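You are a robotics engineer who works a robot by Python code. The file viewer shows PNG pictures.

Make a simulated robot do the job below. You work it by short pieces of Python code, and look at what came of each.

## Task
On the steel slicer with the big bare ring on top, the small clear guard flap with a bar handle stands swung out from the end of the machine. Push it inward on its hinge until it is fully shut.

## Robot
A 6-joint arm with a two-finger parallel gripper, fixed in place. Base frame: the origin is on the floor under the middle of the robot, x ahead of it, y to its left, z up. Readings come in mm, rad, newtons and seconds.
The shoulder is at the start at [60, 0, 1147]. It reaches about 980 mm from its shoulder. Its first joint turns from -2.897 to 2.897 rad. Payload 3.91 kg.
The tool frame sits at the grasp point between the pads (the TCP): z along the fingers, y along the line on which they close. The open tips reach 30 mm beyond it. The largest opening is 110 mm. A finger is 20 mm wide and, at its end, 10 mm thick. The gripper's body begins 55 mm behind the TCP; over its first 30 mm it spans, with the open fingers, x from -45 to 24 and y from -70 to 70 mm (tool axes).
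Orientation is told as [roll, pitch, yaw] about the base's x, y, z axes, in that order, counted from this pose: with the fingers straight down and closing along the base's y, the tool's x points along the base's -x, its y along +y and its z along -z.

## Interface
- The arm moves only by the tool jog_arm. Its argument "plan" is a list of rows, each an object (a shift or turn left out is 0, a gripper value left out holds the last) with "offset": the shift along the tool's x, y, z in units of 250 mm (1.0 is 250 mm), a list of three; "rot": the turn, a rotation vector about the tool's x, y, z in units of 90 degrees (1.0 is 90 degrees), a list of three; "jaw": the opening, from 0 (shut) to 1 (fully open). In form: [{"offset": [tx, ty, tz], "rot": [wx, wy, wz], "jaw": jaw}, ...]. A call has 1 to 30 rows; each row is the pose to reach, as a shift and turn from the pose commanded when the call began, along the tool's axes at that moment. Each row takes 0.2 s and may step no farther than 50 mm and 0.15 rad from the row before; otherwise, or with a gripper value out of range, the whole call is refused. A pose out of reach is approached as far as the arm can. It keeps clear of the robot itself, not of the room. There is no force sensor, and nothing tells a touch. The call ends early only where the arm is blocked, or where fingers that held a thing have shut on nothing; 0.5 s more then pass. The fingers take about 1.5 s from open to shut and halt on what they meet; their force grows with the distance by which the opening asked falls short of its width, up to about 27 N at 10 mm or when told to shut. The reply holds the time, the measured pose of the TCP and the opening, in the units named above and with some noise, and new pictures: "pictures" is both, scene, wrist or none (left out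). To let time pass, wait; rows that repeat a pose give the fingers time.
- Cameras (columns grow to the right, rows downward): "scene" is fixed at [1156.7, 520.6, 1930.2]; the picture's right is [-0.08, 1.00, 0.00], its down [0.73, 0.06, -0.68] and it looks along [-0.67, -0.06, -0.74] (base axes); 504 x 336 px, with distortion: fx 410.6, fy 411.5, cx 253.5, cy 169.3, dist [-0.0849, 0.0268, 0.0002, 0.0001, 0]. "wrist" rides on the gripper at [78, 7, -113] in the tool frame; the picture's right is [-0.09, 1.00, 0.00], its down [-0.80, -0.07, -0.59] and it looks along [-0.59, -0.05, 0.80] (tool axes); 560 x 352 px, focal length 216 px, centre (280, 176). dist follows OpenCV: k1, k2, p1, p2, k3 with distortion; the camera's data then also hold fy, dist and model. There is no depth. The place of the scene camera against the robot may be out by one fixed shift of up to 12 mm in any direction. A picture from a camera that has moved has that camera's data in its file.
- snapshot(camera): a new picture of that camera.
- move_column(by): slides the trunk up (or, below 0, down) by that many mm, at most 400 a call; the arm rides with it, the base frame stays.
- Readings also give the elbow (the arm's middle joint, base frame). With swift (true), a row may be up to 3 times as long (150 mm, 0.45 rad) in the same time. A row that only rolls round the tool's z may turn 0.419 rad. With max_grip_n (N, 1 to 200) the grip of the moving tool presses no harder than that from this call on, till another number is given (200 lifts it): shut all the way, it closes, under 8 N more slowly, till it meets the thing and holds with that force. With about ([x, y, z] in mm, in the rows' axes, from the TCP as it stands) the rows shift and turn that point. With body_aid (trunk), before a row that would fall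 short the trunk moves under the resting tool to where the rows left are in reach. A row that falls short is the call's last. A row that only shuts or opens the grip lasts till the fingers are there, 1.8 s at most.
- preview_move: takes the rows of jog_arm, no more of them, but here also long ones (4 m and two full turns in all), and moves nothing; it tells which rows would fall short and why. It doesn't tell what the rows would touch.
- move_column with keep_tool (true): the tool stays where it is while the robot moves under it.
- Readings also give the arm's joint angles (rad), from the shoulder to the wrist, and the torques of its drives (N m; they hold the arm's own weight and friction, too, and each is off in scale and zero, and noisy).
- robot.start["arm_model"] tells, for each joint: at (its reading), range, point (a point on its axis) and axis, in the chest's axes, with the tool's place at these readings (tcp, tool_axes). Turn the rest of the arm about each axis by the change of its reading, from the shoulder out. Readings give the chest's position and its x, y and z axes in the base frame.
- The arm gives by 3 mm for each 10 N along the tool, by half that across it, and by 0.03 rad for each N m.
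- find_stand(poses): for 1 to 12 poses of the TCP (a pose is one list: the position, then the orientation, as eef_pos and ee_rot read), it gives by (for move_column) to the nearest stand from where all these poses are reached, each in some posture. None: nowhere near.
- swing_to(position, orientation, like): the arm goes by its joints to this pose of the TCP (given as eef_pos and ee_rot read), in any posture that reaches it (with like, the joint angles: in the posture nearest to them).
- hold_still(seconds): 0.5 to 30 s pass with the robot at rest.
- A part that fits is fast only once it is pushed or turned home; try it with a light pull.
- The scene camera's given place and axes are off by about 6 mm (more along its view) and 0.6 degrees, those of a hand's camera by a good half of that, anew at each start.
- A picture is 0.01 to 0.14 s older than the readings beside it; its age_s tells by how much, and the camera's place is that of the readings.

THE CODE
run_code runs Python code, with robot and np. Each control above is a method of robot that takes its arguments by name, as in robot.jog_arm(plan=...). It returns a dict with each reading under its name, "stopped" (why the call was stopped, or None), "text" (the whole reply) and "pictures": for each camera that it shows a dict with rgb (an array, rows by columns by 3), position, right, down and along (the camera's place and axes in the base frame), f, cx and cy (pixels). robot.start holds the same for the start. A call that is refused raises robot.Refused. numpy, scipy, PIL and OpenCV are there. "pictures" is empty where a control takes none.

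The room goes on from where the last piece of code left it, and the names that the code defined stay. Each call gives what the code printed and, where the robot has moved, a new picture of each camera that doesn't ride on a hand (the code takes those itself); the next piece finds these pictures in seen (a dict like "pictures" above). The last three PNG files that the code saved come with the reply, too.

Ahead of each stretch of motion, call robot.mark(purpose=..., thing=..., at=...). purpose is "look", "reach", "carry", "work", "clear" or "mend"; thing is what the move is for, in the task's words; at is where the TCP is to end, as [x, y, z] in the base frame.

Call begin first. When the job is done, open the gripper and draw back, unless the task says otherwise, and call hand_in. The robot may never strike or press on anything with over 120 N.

Request:
begin()

```text
The code runs in /workdir/runs/start0.
t: 0.0
eef_pos: [72.9, 499.6, 1179.8]
ee_rot: [-0.001, 0.0, 0.0]
finger_gap: 110.1
joint angles: [-1.546, 0.295, 0.0, 1.745, 0.0, 1.101, 1.546]
joint torques: [0.73, -21.35, -0.01, -11.27, -0.08, -0.1, 0.07]
elbow: [64.5, 151.7, 1516.7]
trunk travel left (down, up): [-572.0, 38.0]
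chest position: [1.1, -0.2, 1146.9]
chest axes: [[1.0, -0.0003, 0.0], [0.0003, 1.0, -0.0001], [0.0, 0.0001, 1.0]]
at 0 s; pictures: scene
```

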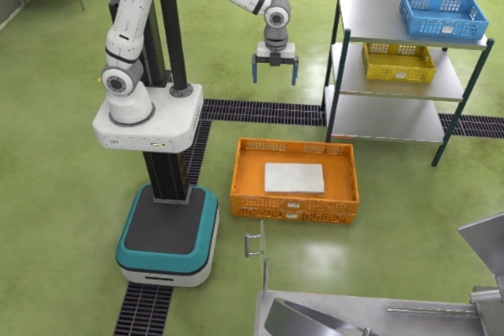

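```python
from PIL import Image
s=robot.start
for k,v in s.items():
    if k!='pictures': print(k,':',v)
for c,p in s['pictures'].items():
    print(c,{k:v for k,v in p.items() if k!='rgb'})
def save(p,name,sc=2,box=None):
    im=Image.fromarray(np.asarray(p['rgb']).astype(np.uint8))
    if box: im=im.crop(box)
    im=im.resize((int(im.width*sc),int(im.height*sc)),Image.LANCZOS)
    im.save(name)
a=robot.snapshot(camera='scene'); b=robot.snapshot(camera='wrist')
print(b.keys())
S0=a['pictures']['scene']; W0=b['pictures']['wrist']
save(S0,'s0.png',3); save(W0,'w0.png',2); save(S0,'s0c.png',7,(210,200,380,336))
print({k:v for k,v in W0.items() if k!='rgb'})
```

```text
stopped : None
text : t: 0.0
eef_pos: [72.9, 499.6, 1179.8]
ee_rot: [-0.001, 0.0, 0.0]
finger_gap: 110.1
joint angles: [-1.546, 0.295, 0.0, 1.745, 0.0, 1.101, 1.546]
joint torques: [0.73, -21.35, -0.01, -11.27, -0.08, -0.1, 0.07]
elbow: [64.5, 151.7, 1516.7]
trunk travel left (down, up): [-572.0, 38.0]
chest position: [1.1, -0.2, 1146.9]
chest axes: [[1.0, -0.0003, 0.0], [0.0003, 1.0, -0.0001], [0.0, 0.0001, 1.0]]
t : 0.0
eef_pos : [72.9, 499.6, 1179.8]
ee_rot : [-0.001, 0.0, 0.0]
finger_gap : 110.1
joint angles : [-1.546, 0.295, 0.0, 1.745, 0.0, 1.101, 1.546]
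joint torques : [0.73, -21.35, -0.01, -11.27, -0.08, -0.1, 0.07]
elbow : [64.5, 151.7, 1516.7]
trunk travel left (down, up) : [-572.0, 38.0]
chest position : [1.1, -0.2, 1146.9]
chest axes : [[1.0, -0.0003, 0.0], [0.0003, 1.0, -0.0001], [0.0, 0.0001, 1.0]]
arm_model : {'at': [-1.54654, 0.29479, 0.0, 1.74603, 0.0, 1.10078, 1.54671], 'range': [[-2.86234, 2.86234], [-1.46608, 2.05949], [0.0, 0.0], [0.03491, 2.56563], [-2.86234, 2.86234], [-2.00713, 2.00713], [-3.00197, 3.00197]], 'point': [[60.0, -0.1, -159.8], [60.1, -0.1, 0.2], [60.9, 34.7, 115.0], [63.8, 152.2, 371.9], [66.7, 274.8, 352.0], [72.2, 499.1, 238.1], [72.2, 499.1, 168.1]], 'axis': [[0.0, 0.0001, -1.0], [-0.9997, 0.0242, 0.0], [0.0, 0.0, 0.0], [-0.9997, 0.0242, 0.0], [0.0216, 0.8913, -0.4528], [-0.9997, 0.0242, 0.0], [0.0, 0.0001, -1.0]], 'slides': [False, False, False, False, False, False, False], 'tcp': [72.2, 499.1, 33.1], 'tool_axes': [[-1.0, 0.0002, 0.0], [0.0002, 1.0, 0.0001], [0.0, 0.0001, -1.0]]}
scene {'position': array([1156.7,  520.6, 1930.2]), 'right': array([-0.0835,  0.9965,  0.    ]), 'down': array([ 0.7348,  0.0616, -0.6754]), 'along': array([-0.6731, -0.0564, -0.7374]), 'f': 410.6, 'cx': 253.5, 'cy': 169.3, 'fy': 411.5, 'dist': array([-0.0849,  0.0268,  0.0002,  0.0001,  0.    ]), 'model': 'radial', 'age_s': 0.038}
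wrist {'position': array([  -5.4,  506.2, 1291.8]), 'right': array([ 9.100e-02,  9.959e-01, -5.000e-04]), 'down': array([ 0.8007, -0.0729,  0.5945]), 'along': array([ 0.5921, -0.0545, -0.8041]), 'f': 215.7, 'cx': 280.0, 'cy': 176.0, 'age_s': 0.039}
dict_keys(['stopped', 'text', 'taken', 'pictures'])
{'position': array([  -5.4,  506.2, 1291.8]), 'right': array([ 9.100e-02,  9.959e-01, -5.000e-04]), 'down': array([ 0.8007, -0.0729,  0.5945]), 'along': array([ 0.5921, -0.0545, -0.8041]), 'f': 215.7, 'cx': 280.0, 'cy': 176.0, 'age_s': 0.039}
at 0 s; pictures: s0.png, w0.png, s0c.png
```

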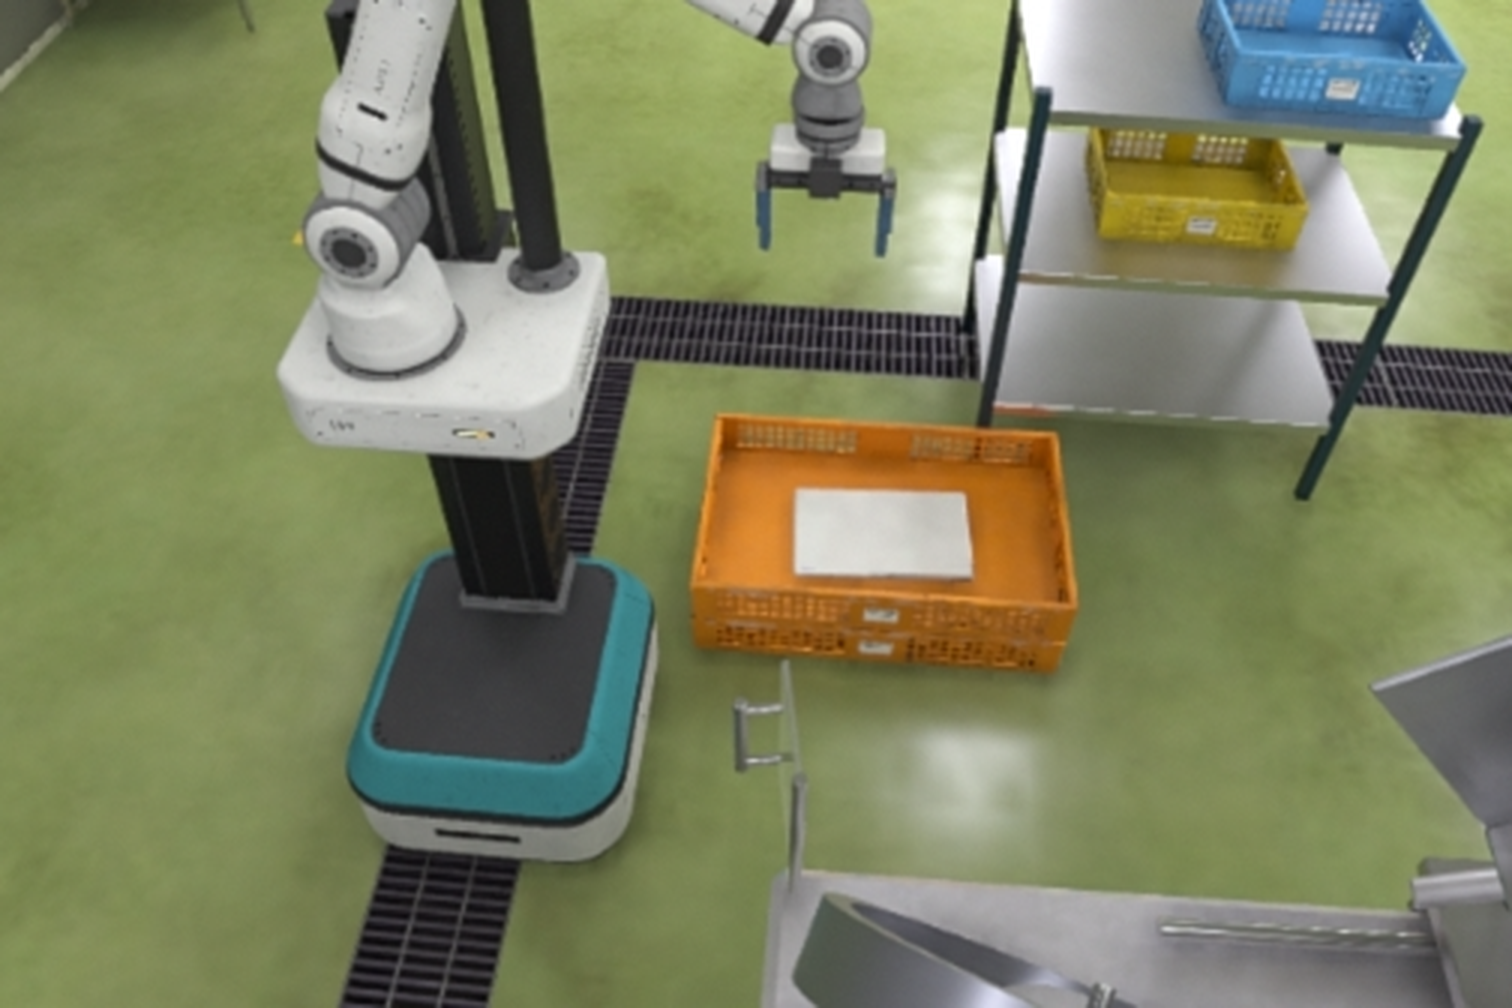

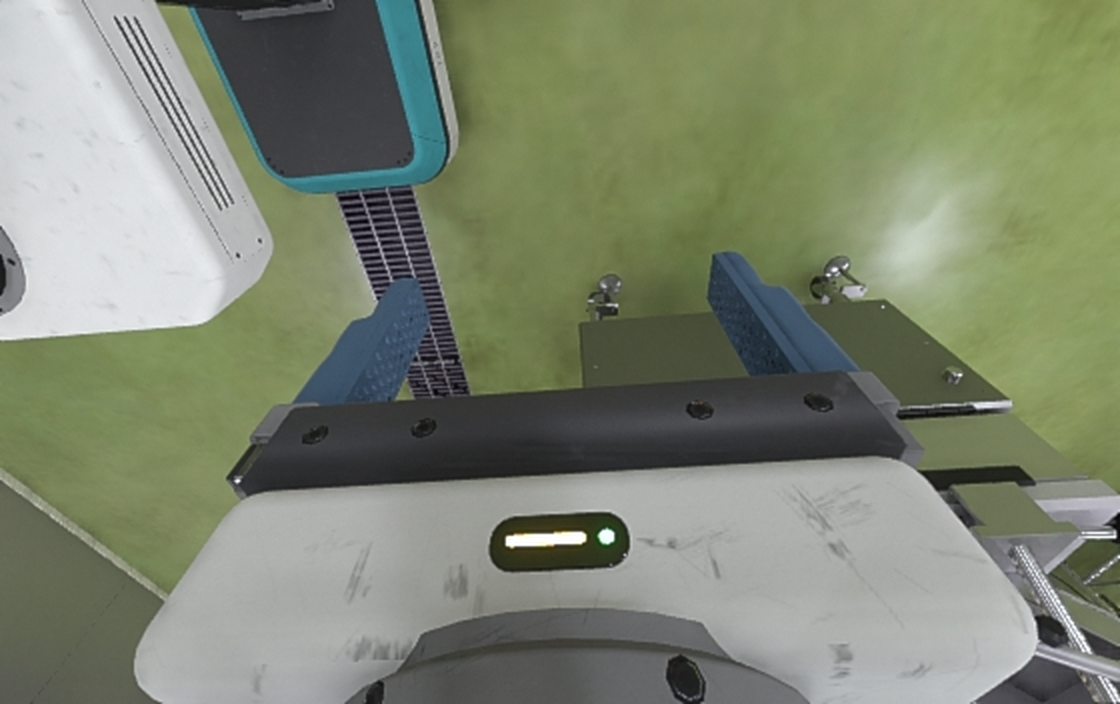

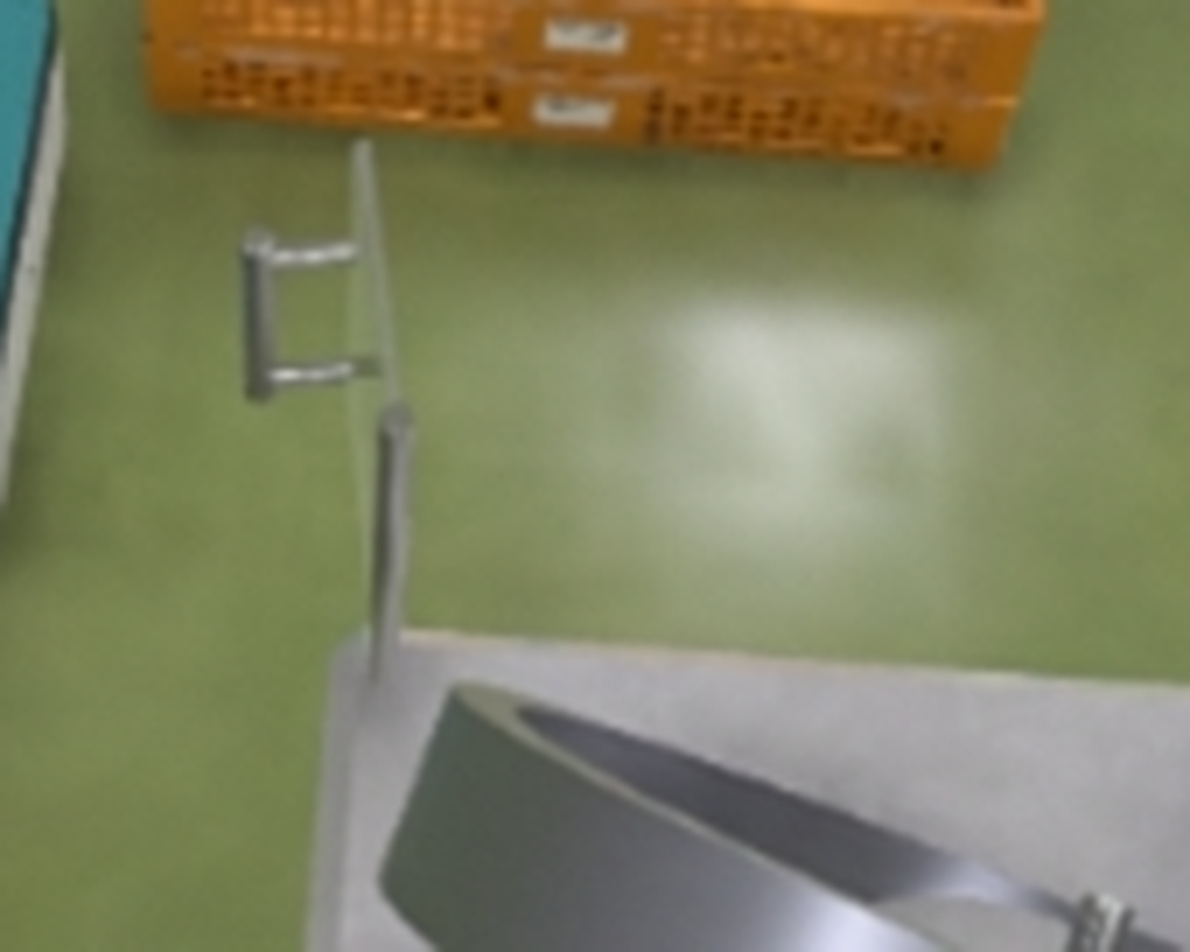

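```python
import cv2
from scipy.spatial.transform import Rotation as Rot
np.set_printoptions(precision=3,suppress=True)
def ray(p,u,v):
    fy=p.get('fy',p['f'])
    if 'dist' in p:
        K=np.array([[p['f'],0,p['cx']],[0,fy,p['cy']],[0,0,1.]])
        x,y=cv2.undistortPoints(np.array([[[u,v]]],float),K,np.array(p['dist'],float))[0,0]
    else: x,y=(u-p['cx'])/p['f'],(v-p['cy'])/fy
    d=np.array(p['along'])+x*np.array(p['right'])+y*np.array(p['down'])
    return np.array(p['position'],float),d/np.linalg.norm(d)
def atz(p,u,v,z):
    o,d=ray(p,u,v); return o+d*(z-o[2])/d[2]
def atx(p,u,v,x):
    o,d=ray(p,u,v); return o+d*(x-o[0])/d[0]
def proj(p,X):
    X=np.atleast_2d(np.array(X,float))-np.array(p['position'])
    Xc=np.stack([X@p['right'],X@p['down'],X@p['along']],1)
    fy=p.get('fy',p['f'])
    K=np.array([[p['f'],0,p['cx']],[0,fy,p['cy']],[0,0,1.]])
    return cv2.projectPoints(Xc,np.zeros(3),np.zeros(3),K,np.array(p.get('dist',np.zeros(5)),float))[0][:,0]
print('feet',atz(W0,305,142,0),atz(W0,418.5,133,0))
for z in (100,150,200): print('body bottom',z,atz(W0,290,161.5,z),atz(W0,442,149.5,z))
f=lambda x,y:(210+x/7-0.5,200+y/7-0.5)
pts={'hinge top':f(396,415),'hinge bot':f(383,672),'flap tip top':f(362,142),'handle top':f(258,240),'handle bot':f(260,395),'corner':f(338,640),'edge':f(1190,686)}
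for z in (800,900,1000,1100,1200):
    print(z,{k:atz(S0,*v,z)[:2].round().tolist() for k,v in pts.items()})
save(W0,'w0c.png',4,(270,100,560,352))
# average several scene pictures to lower grain
ims=[robot.snapshot(camera='scene')['pictures']['scene']['rgb'].astype(float) for _ in range(8)]
S0a=dict(S0); S0a['rgb']=np.mean(ims,0)
save(S0a,'s0c.png',5,(230,190,504,336))
save(S0a,'s0d.png',12,(232,210,292,310))
```

```text
feet [680.069 610.39    0.   ] [ 681.71  1345.293    0.   ]
body bottom 100 [760.568 501.359 100.   ] [ 757.985 1460.196  100.   ]
body bottom 150 [728.433 501.562 150.   ] [ 725.958 1420.173  150.   ]
body bottom 200 [696.298 501.765 200.   ] [ 693.931 1380.149  200.   ]
800 {'hinge top': [499.0, 505.0], 'hinge bot': [621.0, 507.0], 'flap tip top': [352.0, 479.0], 'handle top': [411.0, 435.0], 'handle bot': [493.0, 443.0], 'corner': [608.0, 487.0], 'edge': [602.0, 846.0]}
900 {'hinge top': [557.0, 506.0], 'hinge bot': [669.0, 508.0], 'flap tip top': [423.0, 483.0], 'handle top': [477.0, 442.0], 'handle bot': [552.0, 450.0], 'corner': [657.0, 490.0], 'edge': [651.0, 817.0]}
1000 {'hinge top': [615.0, 508.0], 'hinge bot': [716.0, 510.0], 'flap tip top': [494.0, 486.0], 'handle top': [543.0, 450.0], 'handle bot': [611.0, 457.0], 'corner': [705.0, 493.0], 'edge': [700.0, 788.0]}
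1100 {'hinge top': [673.0, 509.0], 'hinge bot': [763.0, 511.0], 'flap tip top': [565.0, 490.0], 'handle top': [609.0, 458.0], 'handle bot': [670.0, 464.0], 'corner': [754.0, 496.0], 'edge': [749.0, 759.0]}
1200 {'hinge top': [732.0, 510.0], 'hinge bot': [811.0, 512.0], 'flap tip top': [637.0, 494.0], 'handle top': [675.0, 465.0], 'handle bot': [728.0, 471.0], 'corner': [802.0, 499.0], 'edge': [798.0, 731.0]}
at 0 s; pictures: w0c.png, s0c.png, s0d.png
```

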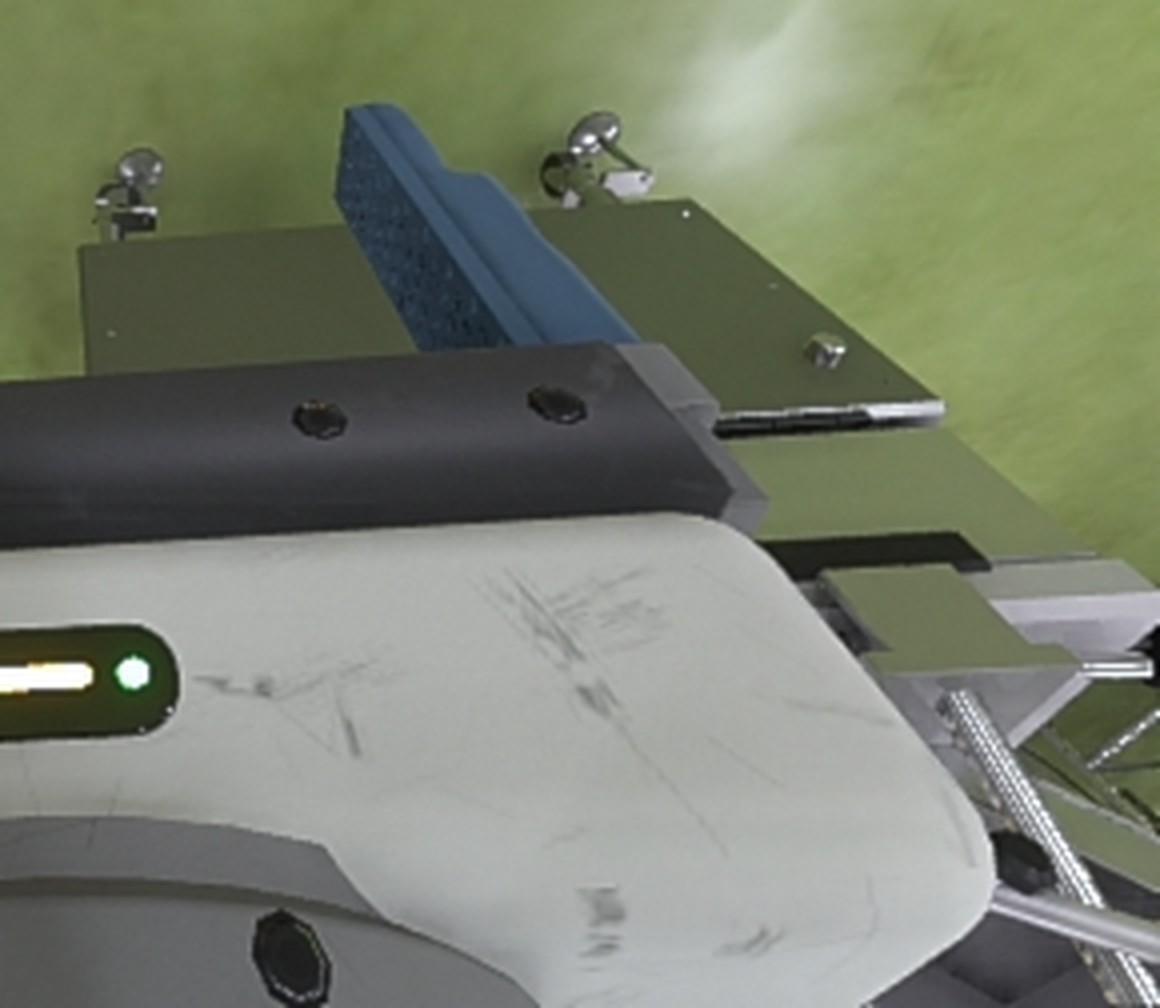

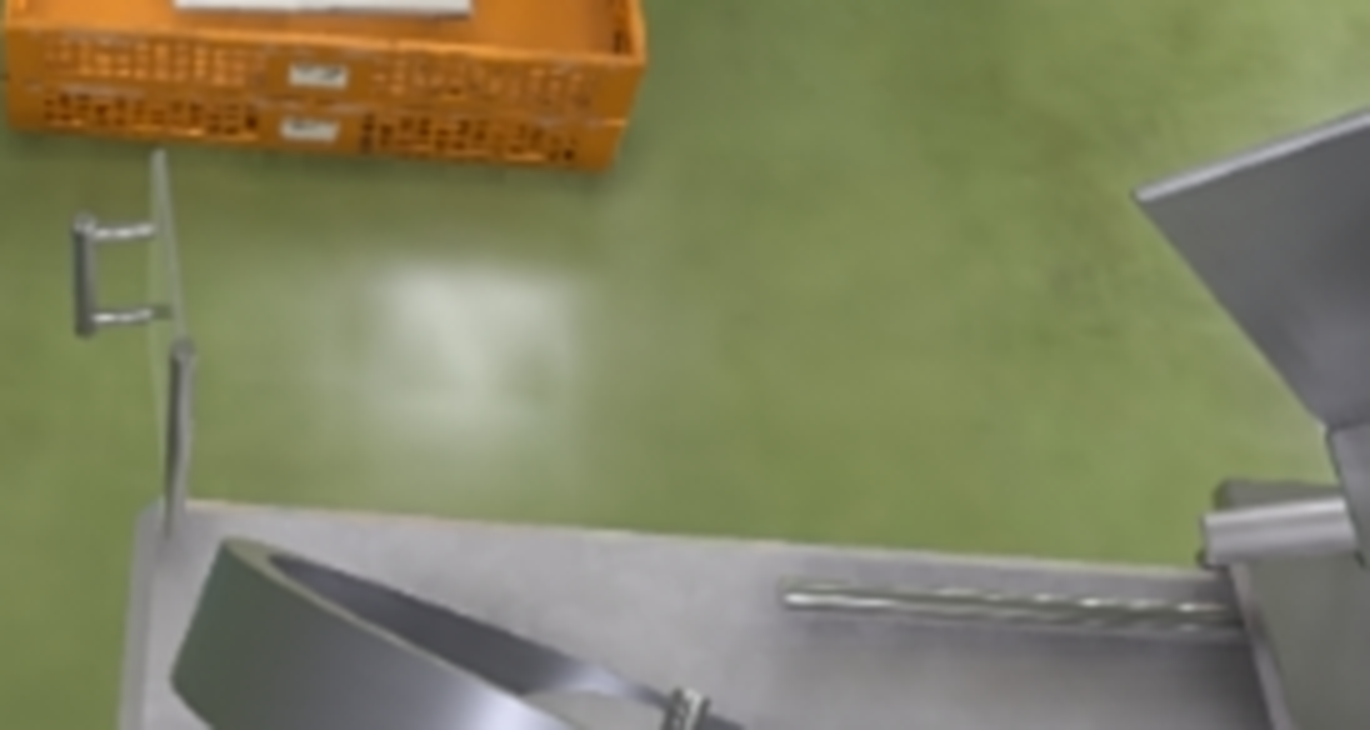

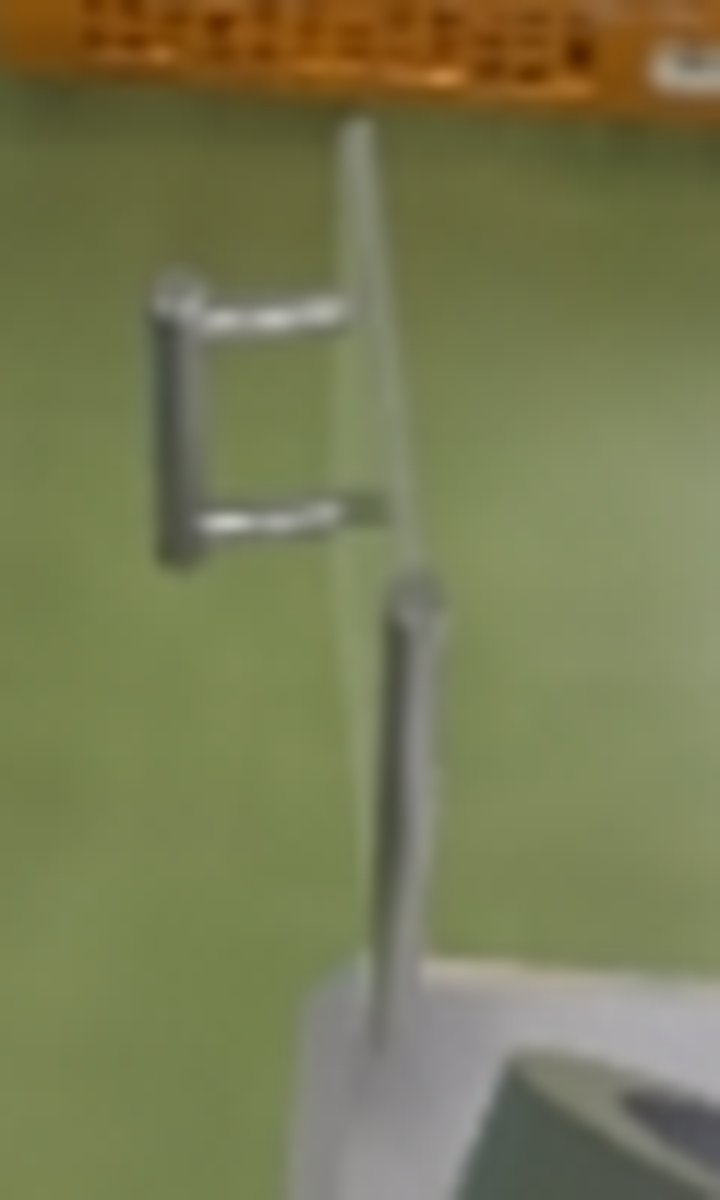

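```python
from scipy.optimize import least_squares
from scipy.spatial.transform import Slerp
R0=np.diag([-1.,1,-1])
def Rof(e): return Rot.from_euler('xyz',e).as_matrix()@R0
def eof(R): return Rot.from_matrix(R@R0.T).as_euler('xyz')
def Rhd(head,dip,roll=0): return Rof([0,-np.radians(90-dip),np.radians(head)])@Rot.from_euler('z',roll,degrees=True).as_matrix()
M=s['arm_model']; chest=np.array(s['chest position'])
def fk(q):
    R=np.eye(3); t=np.zeros(3); P=[]
    for i in range(7):
        a=np.array(M['axis'][i]); p=np.array(M['point'][i])
        P.append(R@p+t+chest)
        if np.linalg.norm(a)<.5: continue
        Ri=Rot.from_rotvec(a/np.linalg.norm(a)*(q[i]-M['at'][i])).as_matrix()
        t=t+R@(p-Ri@p); R=R@Ri
    return R@np.array(M['tcp'])+t+chest, R@np.array(M['tool_axes']).T, P
def ik(p,R,q0):
    def e(x):
        q=np.insert(x,2,0); pp,RR,_=fk(q)
        return np.r_[pp-p,300*Rot.from_matrix(RR.T@R).as_rotvec()]
    r=least_squares(e,np.delete(q0,2)); return np.insert(r.x,2,0),r.cost
cur={'p':np.array(s['eef_pos']),'R':Rof(s['ee_rot']),'q':np.array(s['joint angles'])}
def rows(path):
    out=[]
    for p,R,j in path:
        r={'offset':(cur['R'].T@(p-cur['p'])/250).tolist(),'rot':(Rot.from_matrix(cur['R'].T@R).as_rotvec()/(np.pi/2)).tolist()}
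        if j is not None: r['jaw']=float(j)
        out.append(r)
    return out
def line(p0,Ra,p1,Rb,n,jaw=None,ease=True):
    sl=Slerp([0,1],Rot.from_matrix([Ra,Rb])); out=[]
    for i in range(1,n+1):
        t=i/n
        if ease: t=0.5*t+0.5*(3*t*t-2*t**3)
        out.append((np.array(p0)+(np.array(p1)-p0)*t,sl(min(t,1)).as_matrix(),jaw))
    return out
def check(path):
    q=cur['q']
    for p,R,j in path:
        q,c=ik(p,R,q); print(p.round(),q.round(2),round(c,2))
def go(path,**kw):
    r=robot.jog_arm(plan=rows(path),**kw)
    print(r['text'])
    if r['stopped'] is None: cur['p'],cur['R']=path[-1][0].copy(),path[-1][1].copy()
    else: cur['p'],cur['R']=np.array(r['eef_pos']),Rof(r['ee_rot'])
    cur['q']=np.array(r['joint angles'])
    return r
def wcam(p,R):
    Rw=Rof(s['ee_rot']); d=dict(f=W0['f'],cx=280.,cy=176.)
    d['position']=p+R@np.array([78,7,-113.])
    for k in('right','down','along'): d[k]=R@Rw.T@W0[k]
    return d
p1=np.array([470,370,1230.]); R1=Rhd(35,50)
path=line(cur['p'],cur['R'],p1,R1,13)
check(path)
print(proj(wcam(p1,R1),[[716,510,1000],[716,510,1170],[615,493,1170],[615,493,1000],[716,615,1170],[630,462,1130]]))
print(robot.preview_move(plan=rows(path))['text'])
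```

```text
[  92.  494. 1182.] [-1.52  0.28  0.    1.77 -0.04  1.09  1.51] 0.0
[ 116.  486. 1185.] [-1.49  0.25  0.    1.79 -0.08  1.07  1.46] 0.0
[ 146.  476. 1189.] [-1.44  0.22  0.    1.83 -0.13  1.04  1.4 ] 0.0
[ 179.  465. 1193.] [-1.39  0.19  0.    1.86 -0.19  1.    1.33] 0.0
[ 215.  453. 1198.] [-1.33  0.16  0.    1.9  -0.25  0.94  1.25] 0.0
[ 252.  441. 1202.] [-1.26  0.13  0.    1.93 -0.3   0.88  1.16] 0.0
[ 291.  429. 1207.] [-1.18  0.11  0.    1.96 -0.35  0.81  1.07] 0.0
[ 328.  416. 1212.] [-1.1   0.1   0.    1.98 -0.39  0.73  0.97] 0.0
[ 364.  405. 1217.] [-1.02  0.09  0.    1.99 -0.41  0.64  0.86] 0.0
[ 397.  394. 1221.] [-0.95  0.09  0.    2.   -0.41  0.56  0.75] 0.0
[ 427.  384. 1225.] [-0.88  0.09  0.    2.   -0.39  0.48  0.63] 0.0
[ 451.  376. 1228.] [-0.82  0.1   0.    1.99 -0.35  0.42  0.51] 0.0
[ 470.  370. 1230.] [-0.78  0.11  0.    1.99 -0.3   0.37  0.4 ] 0.0
[[270.648 101.929]
 [274.833 178.385]
 [297.542 163.157]
 [289.9    69.516]
 [315.758 181.535]
 [274.039 139.561]]
every row is in reach
at 0 s; pictures: scene
```

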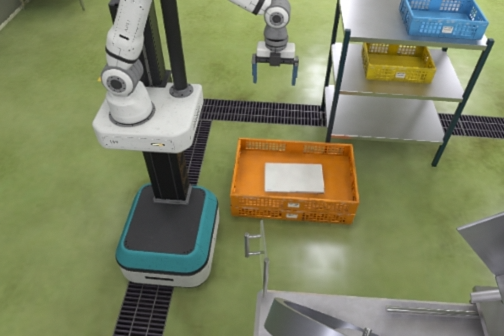

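```python
p1=np.array([470,365,1250.]); R1=Rhd(40,46)
path=line(cur['p'],cur['R'],p1,R1,13)
robot.mark(purpose='reach',thing='small clear guard flap',at=p1.tolist())
r=go(path)
W1=robot.snapshot(camera='wrist')['pictures']['wrist']
save(W1,'w1.png',2.5); save(W1,'w1c.png',6,(190,30,390,200))
```

```text
t: 3.1
eef_pos: [470.1, 365.6, 1250.3]
ee_rot: [-0.003, -0.767, 0.7]
finger_gap: 110.1
joint angles: [-0.74, 0.065, 0.0, 2.011, -0.106, 0.302, 0.131]
joint torques: [0.61, -16.73, -0.16, -12.19, -0.11, -0.67, 0.02]
elbow: [107.2, 41.9, 1541.9]
joints allow a turn about the tool's z of: [2.793, -3.142]
trunk travel left (down, up): [-572.0, 38.0]
chest position: [1.2, 0.0, 1146.9]
chest axes: [[1.0, -0.0002, 0.0], [0.0002, 1.0, -0.0002], [0.0, 0.0002, 1.0]]
at 3 s; pictures: scene, w1.png, w1c.png
```

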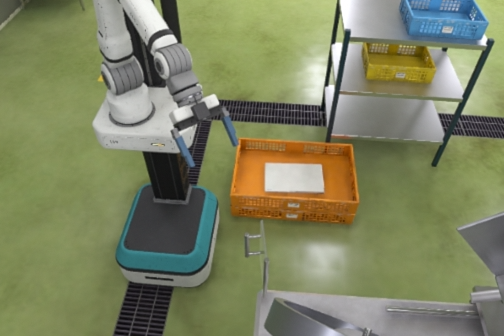

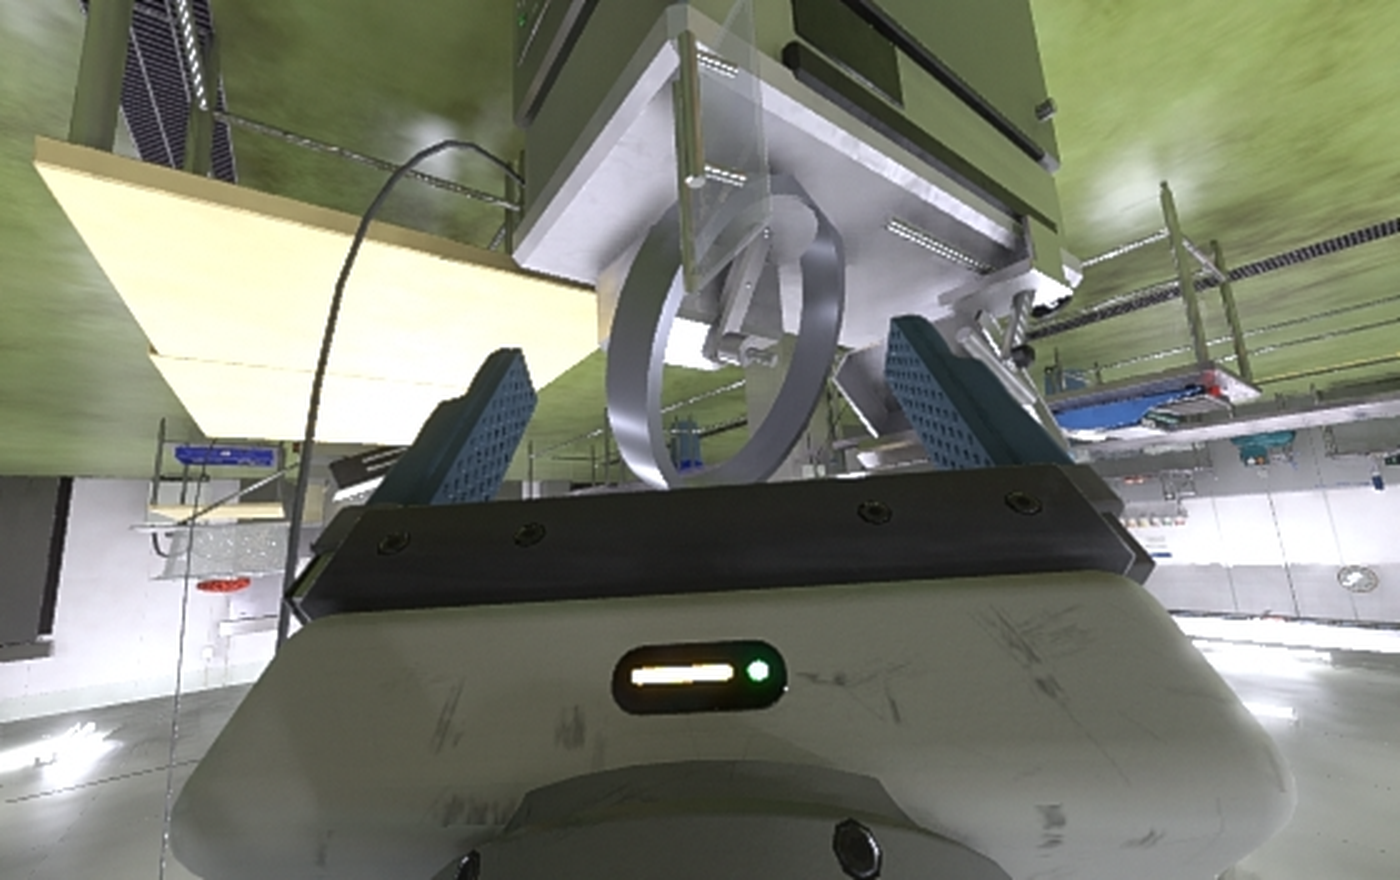

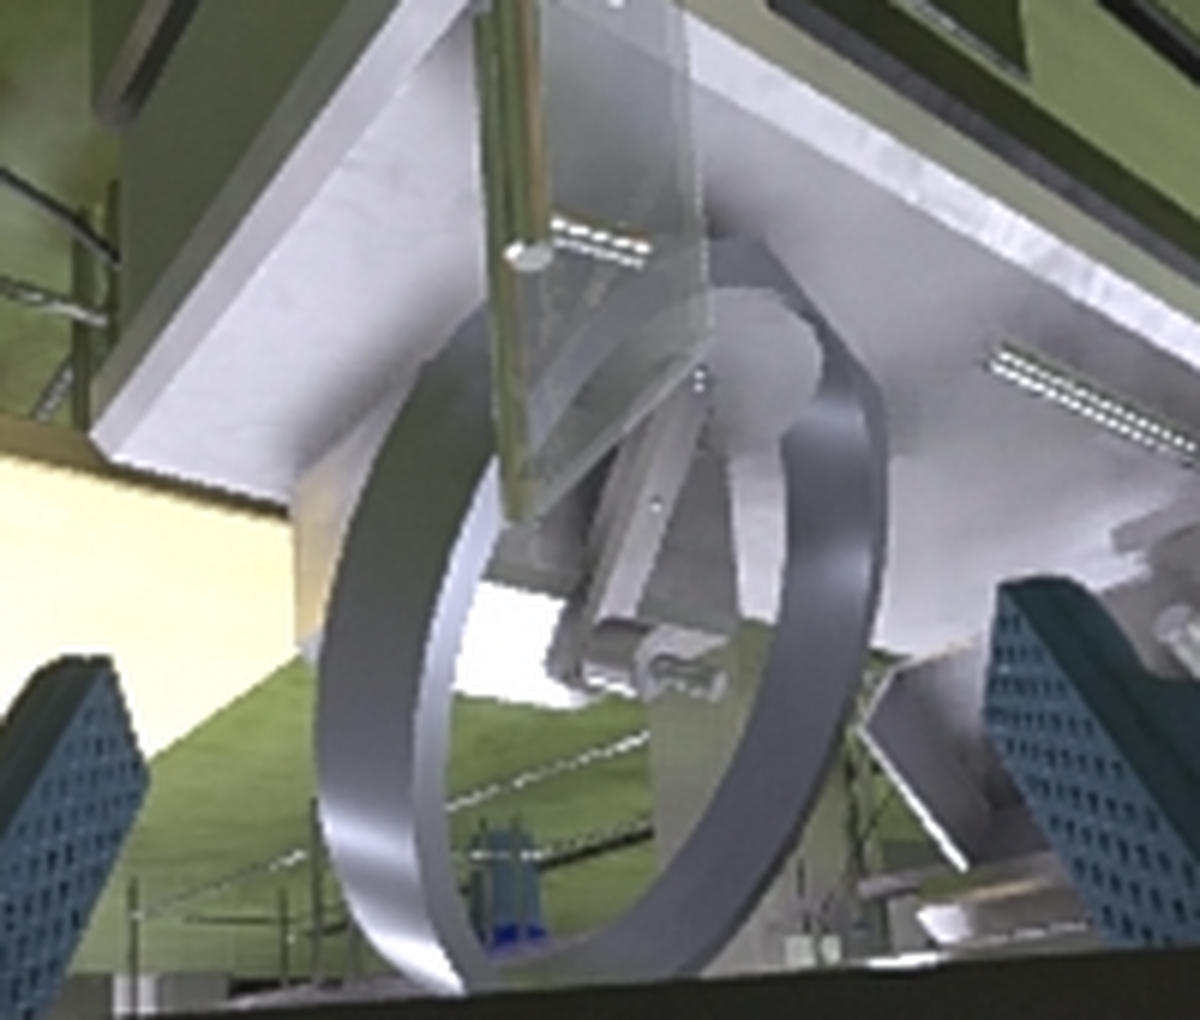

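```python
def avg(cam,n=6):
    ps=[robot.snapshot(camera=cam)['pictures'][cam] for _ in range(n)]
    d=dict(ps[0]); d['rgb']=np.mean([p['rgb'].astype(float) for p in ps],0)
    for k in('position','right','down','along'): d[k]=np.mean([p[k] for p in ps],0)
    return d
W1=avg('wrist')
save(W1,'w1c.png',9,(240,0,350,130))
im=Image.fromarray(W1['rgb'].astype(np.uint8)).crop((170,0,470,210)).rotate(180).resize((1500,1050),Image.LANCZOS); im.save('w1r.png')
def tri(*obs):
    A=np.zeros((3,3)); b=np.zeros(3); L=[]
    for p,u,v in obs:
        o,d=ray(p,u,v); P=np.eye(3)-np.outer(d,d); A+=P; b+=P@o; L.append((o,P))
    X=np.linalg.solve(A,b); return X.round(1),[round(float(np.linalg.norm(P@(X-o))),1) for o,P in L]
fs=lambda x,y:(232+x/12-.5,210+y/12-.5)
fw=lambda x,y:(190+x/6-.5,30+y/6-.5)
print('hinge top',tri((S0,*fs(415,597)),(W1,*fw(519,515))))
print('tip top',tri((S0,*fs(357,120)),(W1,*fw(708,345))))
print('handle top',tri((S0,*fs(177,295)),(W1,*fw(529,256))))
```

```text
hinge top (array([ 670.2,  510.9, 1095. ]), [2.2, 2.2])
tip top (array([ 563.4,  491.5, 1100.3]), [1.6, 1.6])
handle top (array([ 590.2,  457.8, 1072.6]), [3.0, 3.0])
at 3 s; pictures: w1c.png, w1r.png
```

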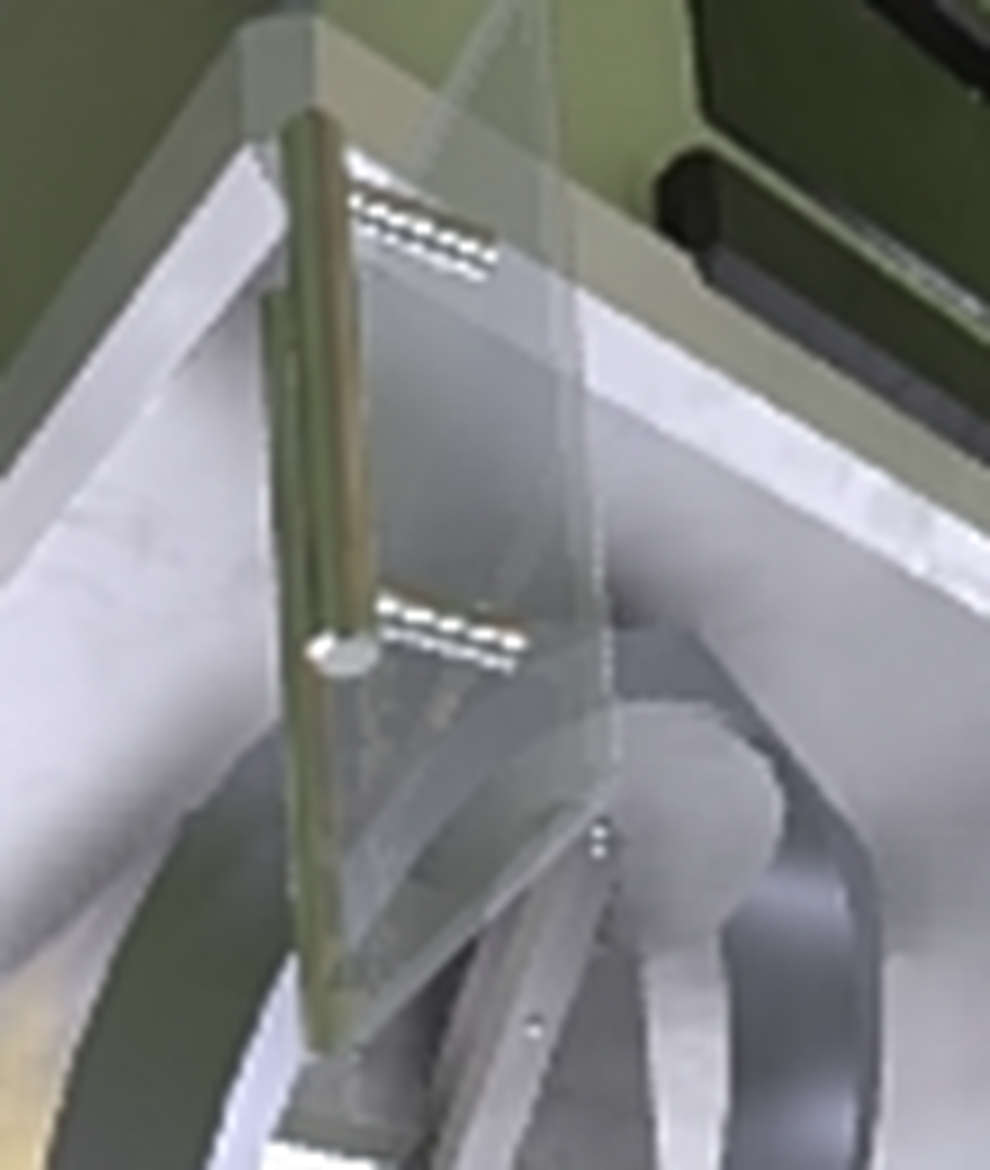

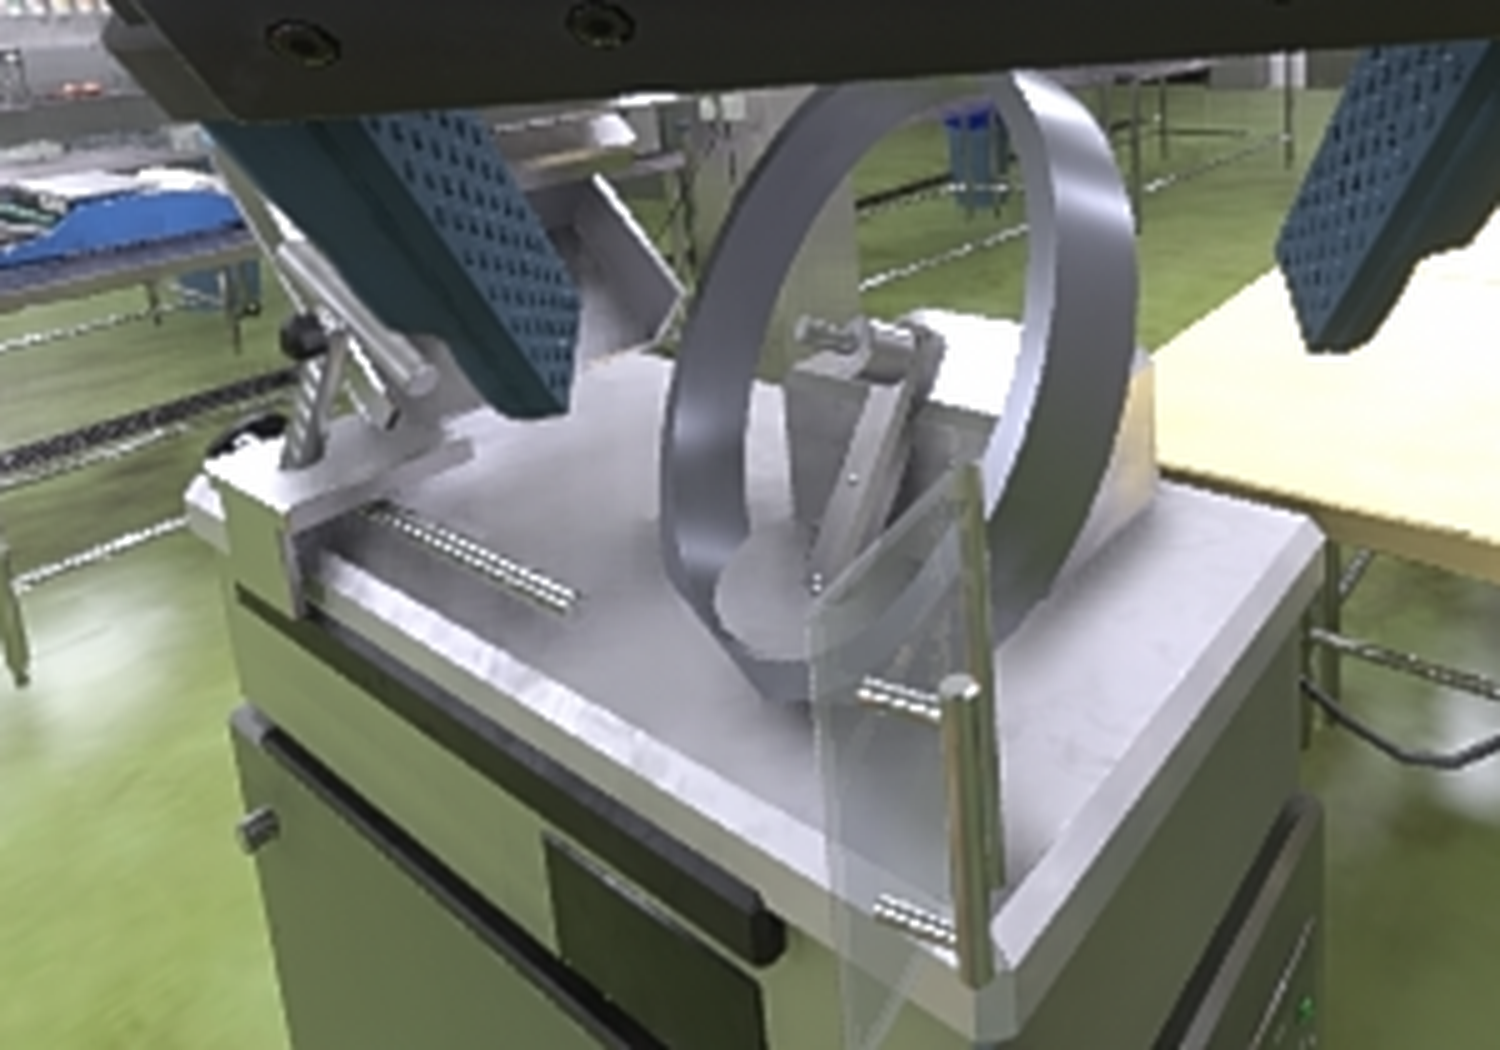

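```python
fw9=lambda x,y:(240+x/9-.5,y/9-.5)
fs5=lambda x,y:(230+x/5-.5,190+y/5-.5)
fr=lambda x,y:(470-x/5-.5,210-y/5-.5)
print('hinge top',tri((S0,*fs(415,597)),(W1,*fw9(326,1045))))
print('hinge bot',tri((S0,*fs(395,1050)),(W1,*fw9(285,295))))
print('tip top',tri((S0,*fs(357,120)),(W1,*fw9(606,787))))
print('handle top',tri((S0,*fs(177,295)),(W1,*fw9(343,655))))
print('handle bot',tri((S0,*fs(180,550)),(W1,*fw9(313,130))))
print('post top base',tri((S0,*fs(372,310)),(W1,*fw9(525,655))))
print('post bot base',tri((S0,*fs(385,508)),(W1,*fw9(495,268))))
print('rod end',tri((S0,*fs5(782,595)),(W1,*fr(578,603))))
print('deck corner',tri((S0,*fs(330,975)),(W1,*fw9(285,140))))
for z in (890,905):
  print(z,'edge scene',atz(S0,*fs5(195,502),z),atz(S0,*fs5(1190,568),z))
  print(z,'edge wrist',atz(W1,*fr(830,880),z),atz(W1,*fr(320,575),z),'side',atz(W1,*fr(1020,970),z),atz(W1,*fr(1325,540),z))
# ring rim fit: circle of the outer edge of the front face
sp=[fs5(232,541),fs5(300,555),fs5(400,588),fs5(500,625),fs5(600,665),fs5(235,560),fs5(300,610),fs5(400,665),fs5(500,710)]
wp=[fr(1012,72),fr(1040,120),fr(1056,220),fr(1050,330),fr(1020,440),fr(662,480),fr(672,380),fr(700,270),fr(750,160),fr(820,88)]
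def circ(x,n=720):
    c=x[:3]; nn=np.array([np.cos(x[3])*np.cos(x[4]),np.sin(x[3])*np.cos(x[4]),np.sin(x[4])]); a=np.cross(nn,[0,0,1]); a/=np.linalg.norm(a); b=np.cross(nn,a)
    t=np.linspace(0,2*np.pi,n); return c+x[5]*(np.outer(np.cos(t),a)+np.outer(np.sin(t),b))
def e(x):
    C=circ(x,3000); A=proj(S0,C); B=proj(W1,C)
    return [np.linalg.norm(A-p,axis=1).min() for p in sp]+[np.linalg.norm(B-p,axis=1).min() for p in wp]
rr=least_squares(e,[780,690,1090,np.radians(155),0,190],x_scale=[10,10,10,.05,.05,10],diff_step=1e-3); print(rr.x,rr.fun.round(1)); C=circ(rr.x); print(C.min(0),C.max(0),C[C[:,0].argmin()])
```

```text
hinge top (array([ 670.6,  510.7, 1095.4]), [2.0, 2.0])
hinge bot (array([675.3, 512.8, 909.4]), [3.9, 3.9])
tip top (array([ 563.7,  491.1, 1100.3]), [1.2, 1.2])
handle top (array([ 590.3,  457.8, 1072.8]), [3.0, 3.0])
handle bot (array([590.7, 457.9, 972.1]), [3.7, 3.7])
post top base (array([ 584.9,  496.1, 1062.3]), [1.0, 1.0])
post bot base (array([585.5, 499. , 983.5]), [0.6, 0.6])
rod end (array([693.7, 823. , 929. ]), [1.3, 1.3])
deck corner (array([652.4, 497.4, 897. ]), [4.5, 4.5])
890 edge scene [646.709 518.869 890.   ] [ 647.38  1059.605  890.   ]
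890 edge wrist [654.694 591.138 890.   ] [ 654.26  1081.447  890.   ] side [663.361 496.972 890.   ] [1050.804  497.963  890.   ]
905 edge scene [654.063 518.894 905.   ] [ 654.725 1051.832  905.   ]
905 edge wrist [643.343 579.192 905.   ] [ 642.925 1050.491  905.   ] side [651.673 488.676 905.   ] [1024.096  489.629  905.   ]
[ 833.236  747.085 1050.304    2.758    0.345  229.121] [0.3 0.2 0.6 1.  1.2 0.3 1.6 1.7 0.8 1.5 2.7 1.4 0.8 4.4 3.2 2.2 0.6 1.4
 5.8]
[721.41  532.651 834.654] [ 945.063  961.517 1265.954] [721.41  602.407 912.249]
at 3 s; pictures: none, as the robot has not moved
```

```python
H=np.array([671.,511.]); RC=57; ZC=1078; DIP=58
TIP=np.array([-7,0,30.])
def arcpose(phi,dz=0,back=0):
    a=np.radians(phi); u=np.array([np.cos(a),np.sin(a)]); n=np.array([-np.sin(a),np.cos(a)])
    head=np.interp(phi,[90,190],[8,72])
    R=Rhd(head,DIP)
    dev=np.radians(abs(phi-90-head))
    c=np.r_[H+RC*u+(2.5+9*np.sin(dev)+back)*n,ZC+dz]
    return c-R@TIP,R
pp,Rp=arcpose(190,dz=14,back=20)
def bez(P,Ra,Rb,n,jaws=None):
    sl=Slerp([0,1],Rot.from_matrix([Ra,Rb])); out=[]
    for i in range(1,n+1):
        t=i/n; t=min(1,0.5*t+0.5*(3*t*t-2*t**3))
        out.append(((1-t)**2*P[0]+2*t*(1-t)*P[1]+t*t*P[2],sl(t).as_matrix(),None if jaws is None else jaws[i-1]))
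    return out
n=11
pathA=bez([cur['p'],pp+np.array([-25,-45,75]),pp],cur['R'],Rp,n,[max(0,1-(i+1)/9) for i in range(n)])
pathB=[(*arcpose(ph),0) for ph in np.linspace(190,90,14)]
check(pathA+pathB)
print(robot.preview_move(plan=rows(pathA+pathB))['text'])
```

```text
[ 483.  370. 1243.] [-0.72  0.11  0.    1.98  0.02  0.3  -0.03] 0.0
[ 500.  377. 1233.] [-0.69  0.16  0.    1.93  0.16  0.31 -0.22] 0.0
[ 519.  385. 1221.] [-0.67  0.22  0.    1.87  0.29  0.34 -0.4 ] 0.0
[ 538.  394. 1208.] [-0.64  0.29  0.    1.81  0.39  0.38 -0.56] 0.0
[ 556.  404. 1193.] [-0.63  0.36  0.    1.74  0.46  0.43 -0.69] 0.0
[ 572.  414. 1178.] [-0.61  0.43  0.    1.66  0.51  0.48 -0.79] 0.0
[ 586.  424. 1162.] [-0.6   0.5   0.    1.59  0.53  0.53 -0.86] 0.0
[ 597.  434. 1147.] [-0.6   0.56  0.    1.53  0.54  0.58 -0.92] 0.0
[ 604.  442. 1134.] [-0.6   0.61  0.    1.47  0.54  0.62 -0.96] 0.0
[ 610.  449. 1122.] [-0.59  0.66  0.    1.42  0.54  0.66 -1.  ] 0.0
[ 613.  454. 1114.] [-0.6   0.69  0.    1.38  0.54  0.69 -1.02] 0.0
[ 609.  474. 1100.] [-0.62  0.72  0.    1.36  0.53  0.66 -0.99] 0.0
[ 606.  482. 1100.] [-0.65  0.72  0.    1.37  0.48  0.61 -0.85] 0.0
[ 603.  491. 1100.] [-0.68  0.72  0.    1.37  0.4   0.57 -0.69] 0.0
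[ 602.  500. 1100.] [-0.7   0.72  0.    1.37  0.31  0.54 -0.52] 0.0
[ 603.  509. 1100.] [-0.73  0.73  0.    1.35  0.2   0.52 -0.33] 0.0
[ 604.  518. 1100.] [-0.75  0.74  0.    1.32  0.08  0.52 -0.13] 0.0
[ 606.  526. 1100.] [-0.77  0.76  0.    1.29 -0.03  0.53  0.06] 0.0
[ 610.  534. 1100.] [-0.79  0.79  0.    1.24 -0.14  0.56  0.23] 0.0
[ 614.  542. 1100.] [-0.81  0.81  0.    1.19 -0.22  0.6   0.39] 0.0
[ 620.  548. 1100.] [-0.82  0.85  0.    1.13 -0.29  0.66  0.53] 0.0
[ 626.  554. 1100.] [-0.83  0.88  0.    1.06 -0.35  0.72  0.64] 0.0
[ 632.  559. 1100.] [-0.84  0.92  0.    0.98 -0.39  0.78  0.75] 0.0
[ 639.  562. 1100.] [-0.85  0.97  0.    0.9  -0.42  0.86  0.84] 0.0
[ 646.  565. 1100.] [-0.86  1.02  0.    0.8  -0.45  0.94  0.91] 0.0
every row is in reach
at 3 s; pictures: scene
```

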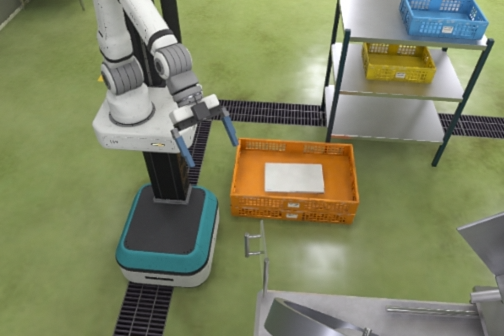

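```python
robot.mark(purpose='reach',thing='small clear guard flap',at=pp.tolist())
r=go(pathA)
W2=avg('wrist'); S2=avg('scene')
Image.fromarray(W2['rgb'].astype(np.uint8)).resize((1400,880),Image.LANCZOS).save('w2.png')
save(S2,'s2.png',8,(200,180,320,310))
save(W2,'w2c.png',5,(150,0,410,200))
```

```text
t: 5.8
eef_pos: [612.1, 452.5, 1111.8]
ee_rot: [0.003, -0.562, 1.259]
finger_gap: 0.1
joint angles: [-0.593, 0.688, 0.0, 1.389, 0.548, 0.682, -1.028]
joint torques: [0.45, -31.83, -0.3, -11.49, 0.12, -0.41, 0.01]
elbow: [295.8, 158.7, 1430.8]
joints allow a turn about the tool's z of: [4.014, -1.92]
trunk travel left (down, up): [-572.0, 38.0]
chest position: [1.4, -0.3, 1146.9]
chest axes: [[1.0, -0.0002, -0.0002], [0.0002, 1.0, 0.0], [0.0002, 0.0, 1.0]]
at 6 s; pictures: scene, w2.png, s2.png, w2c.png
```

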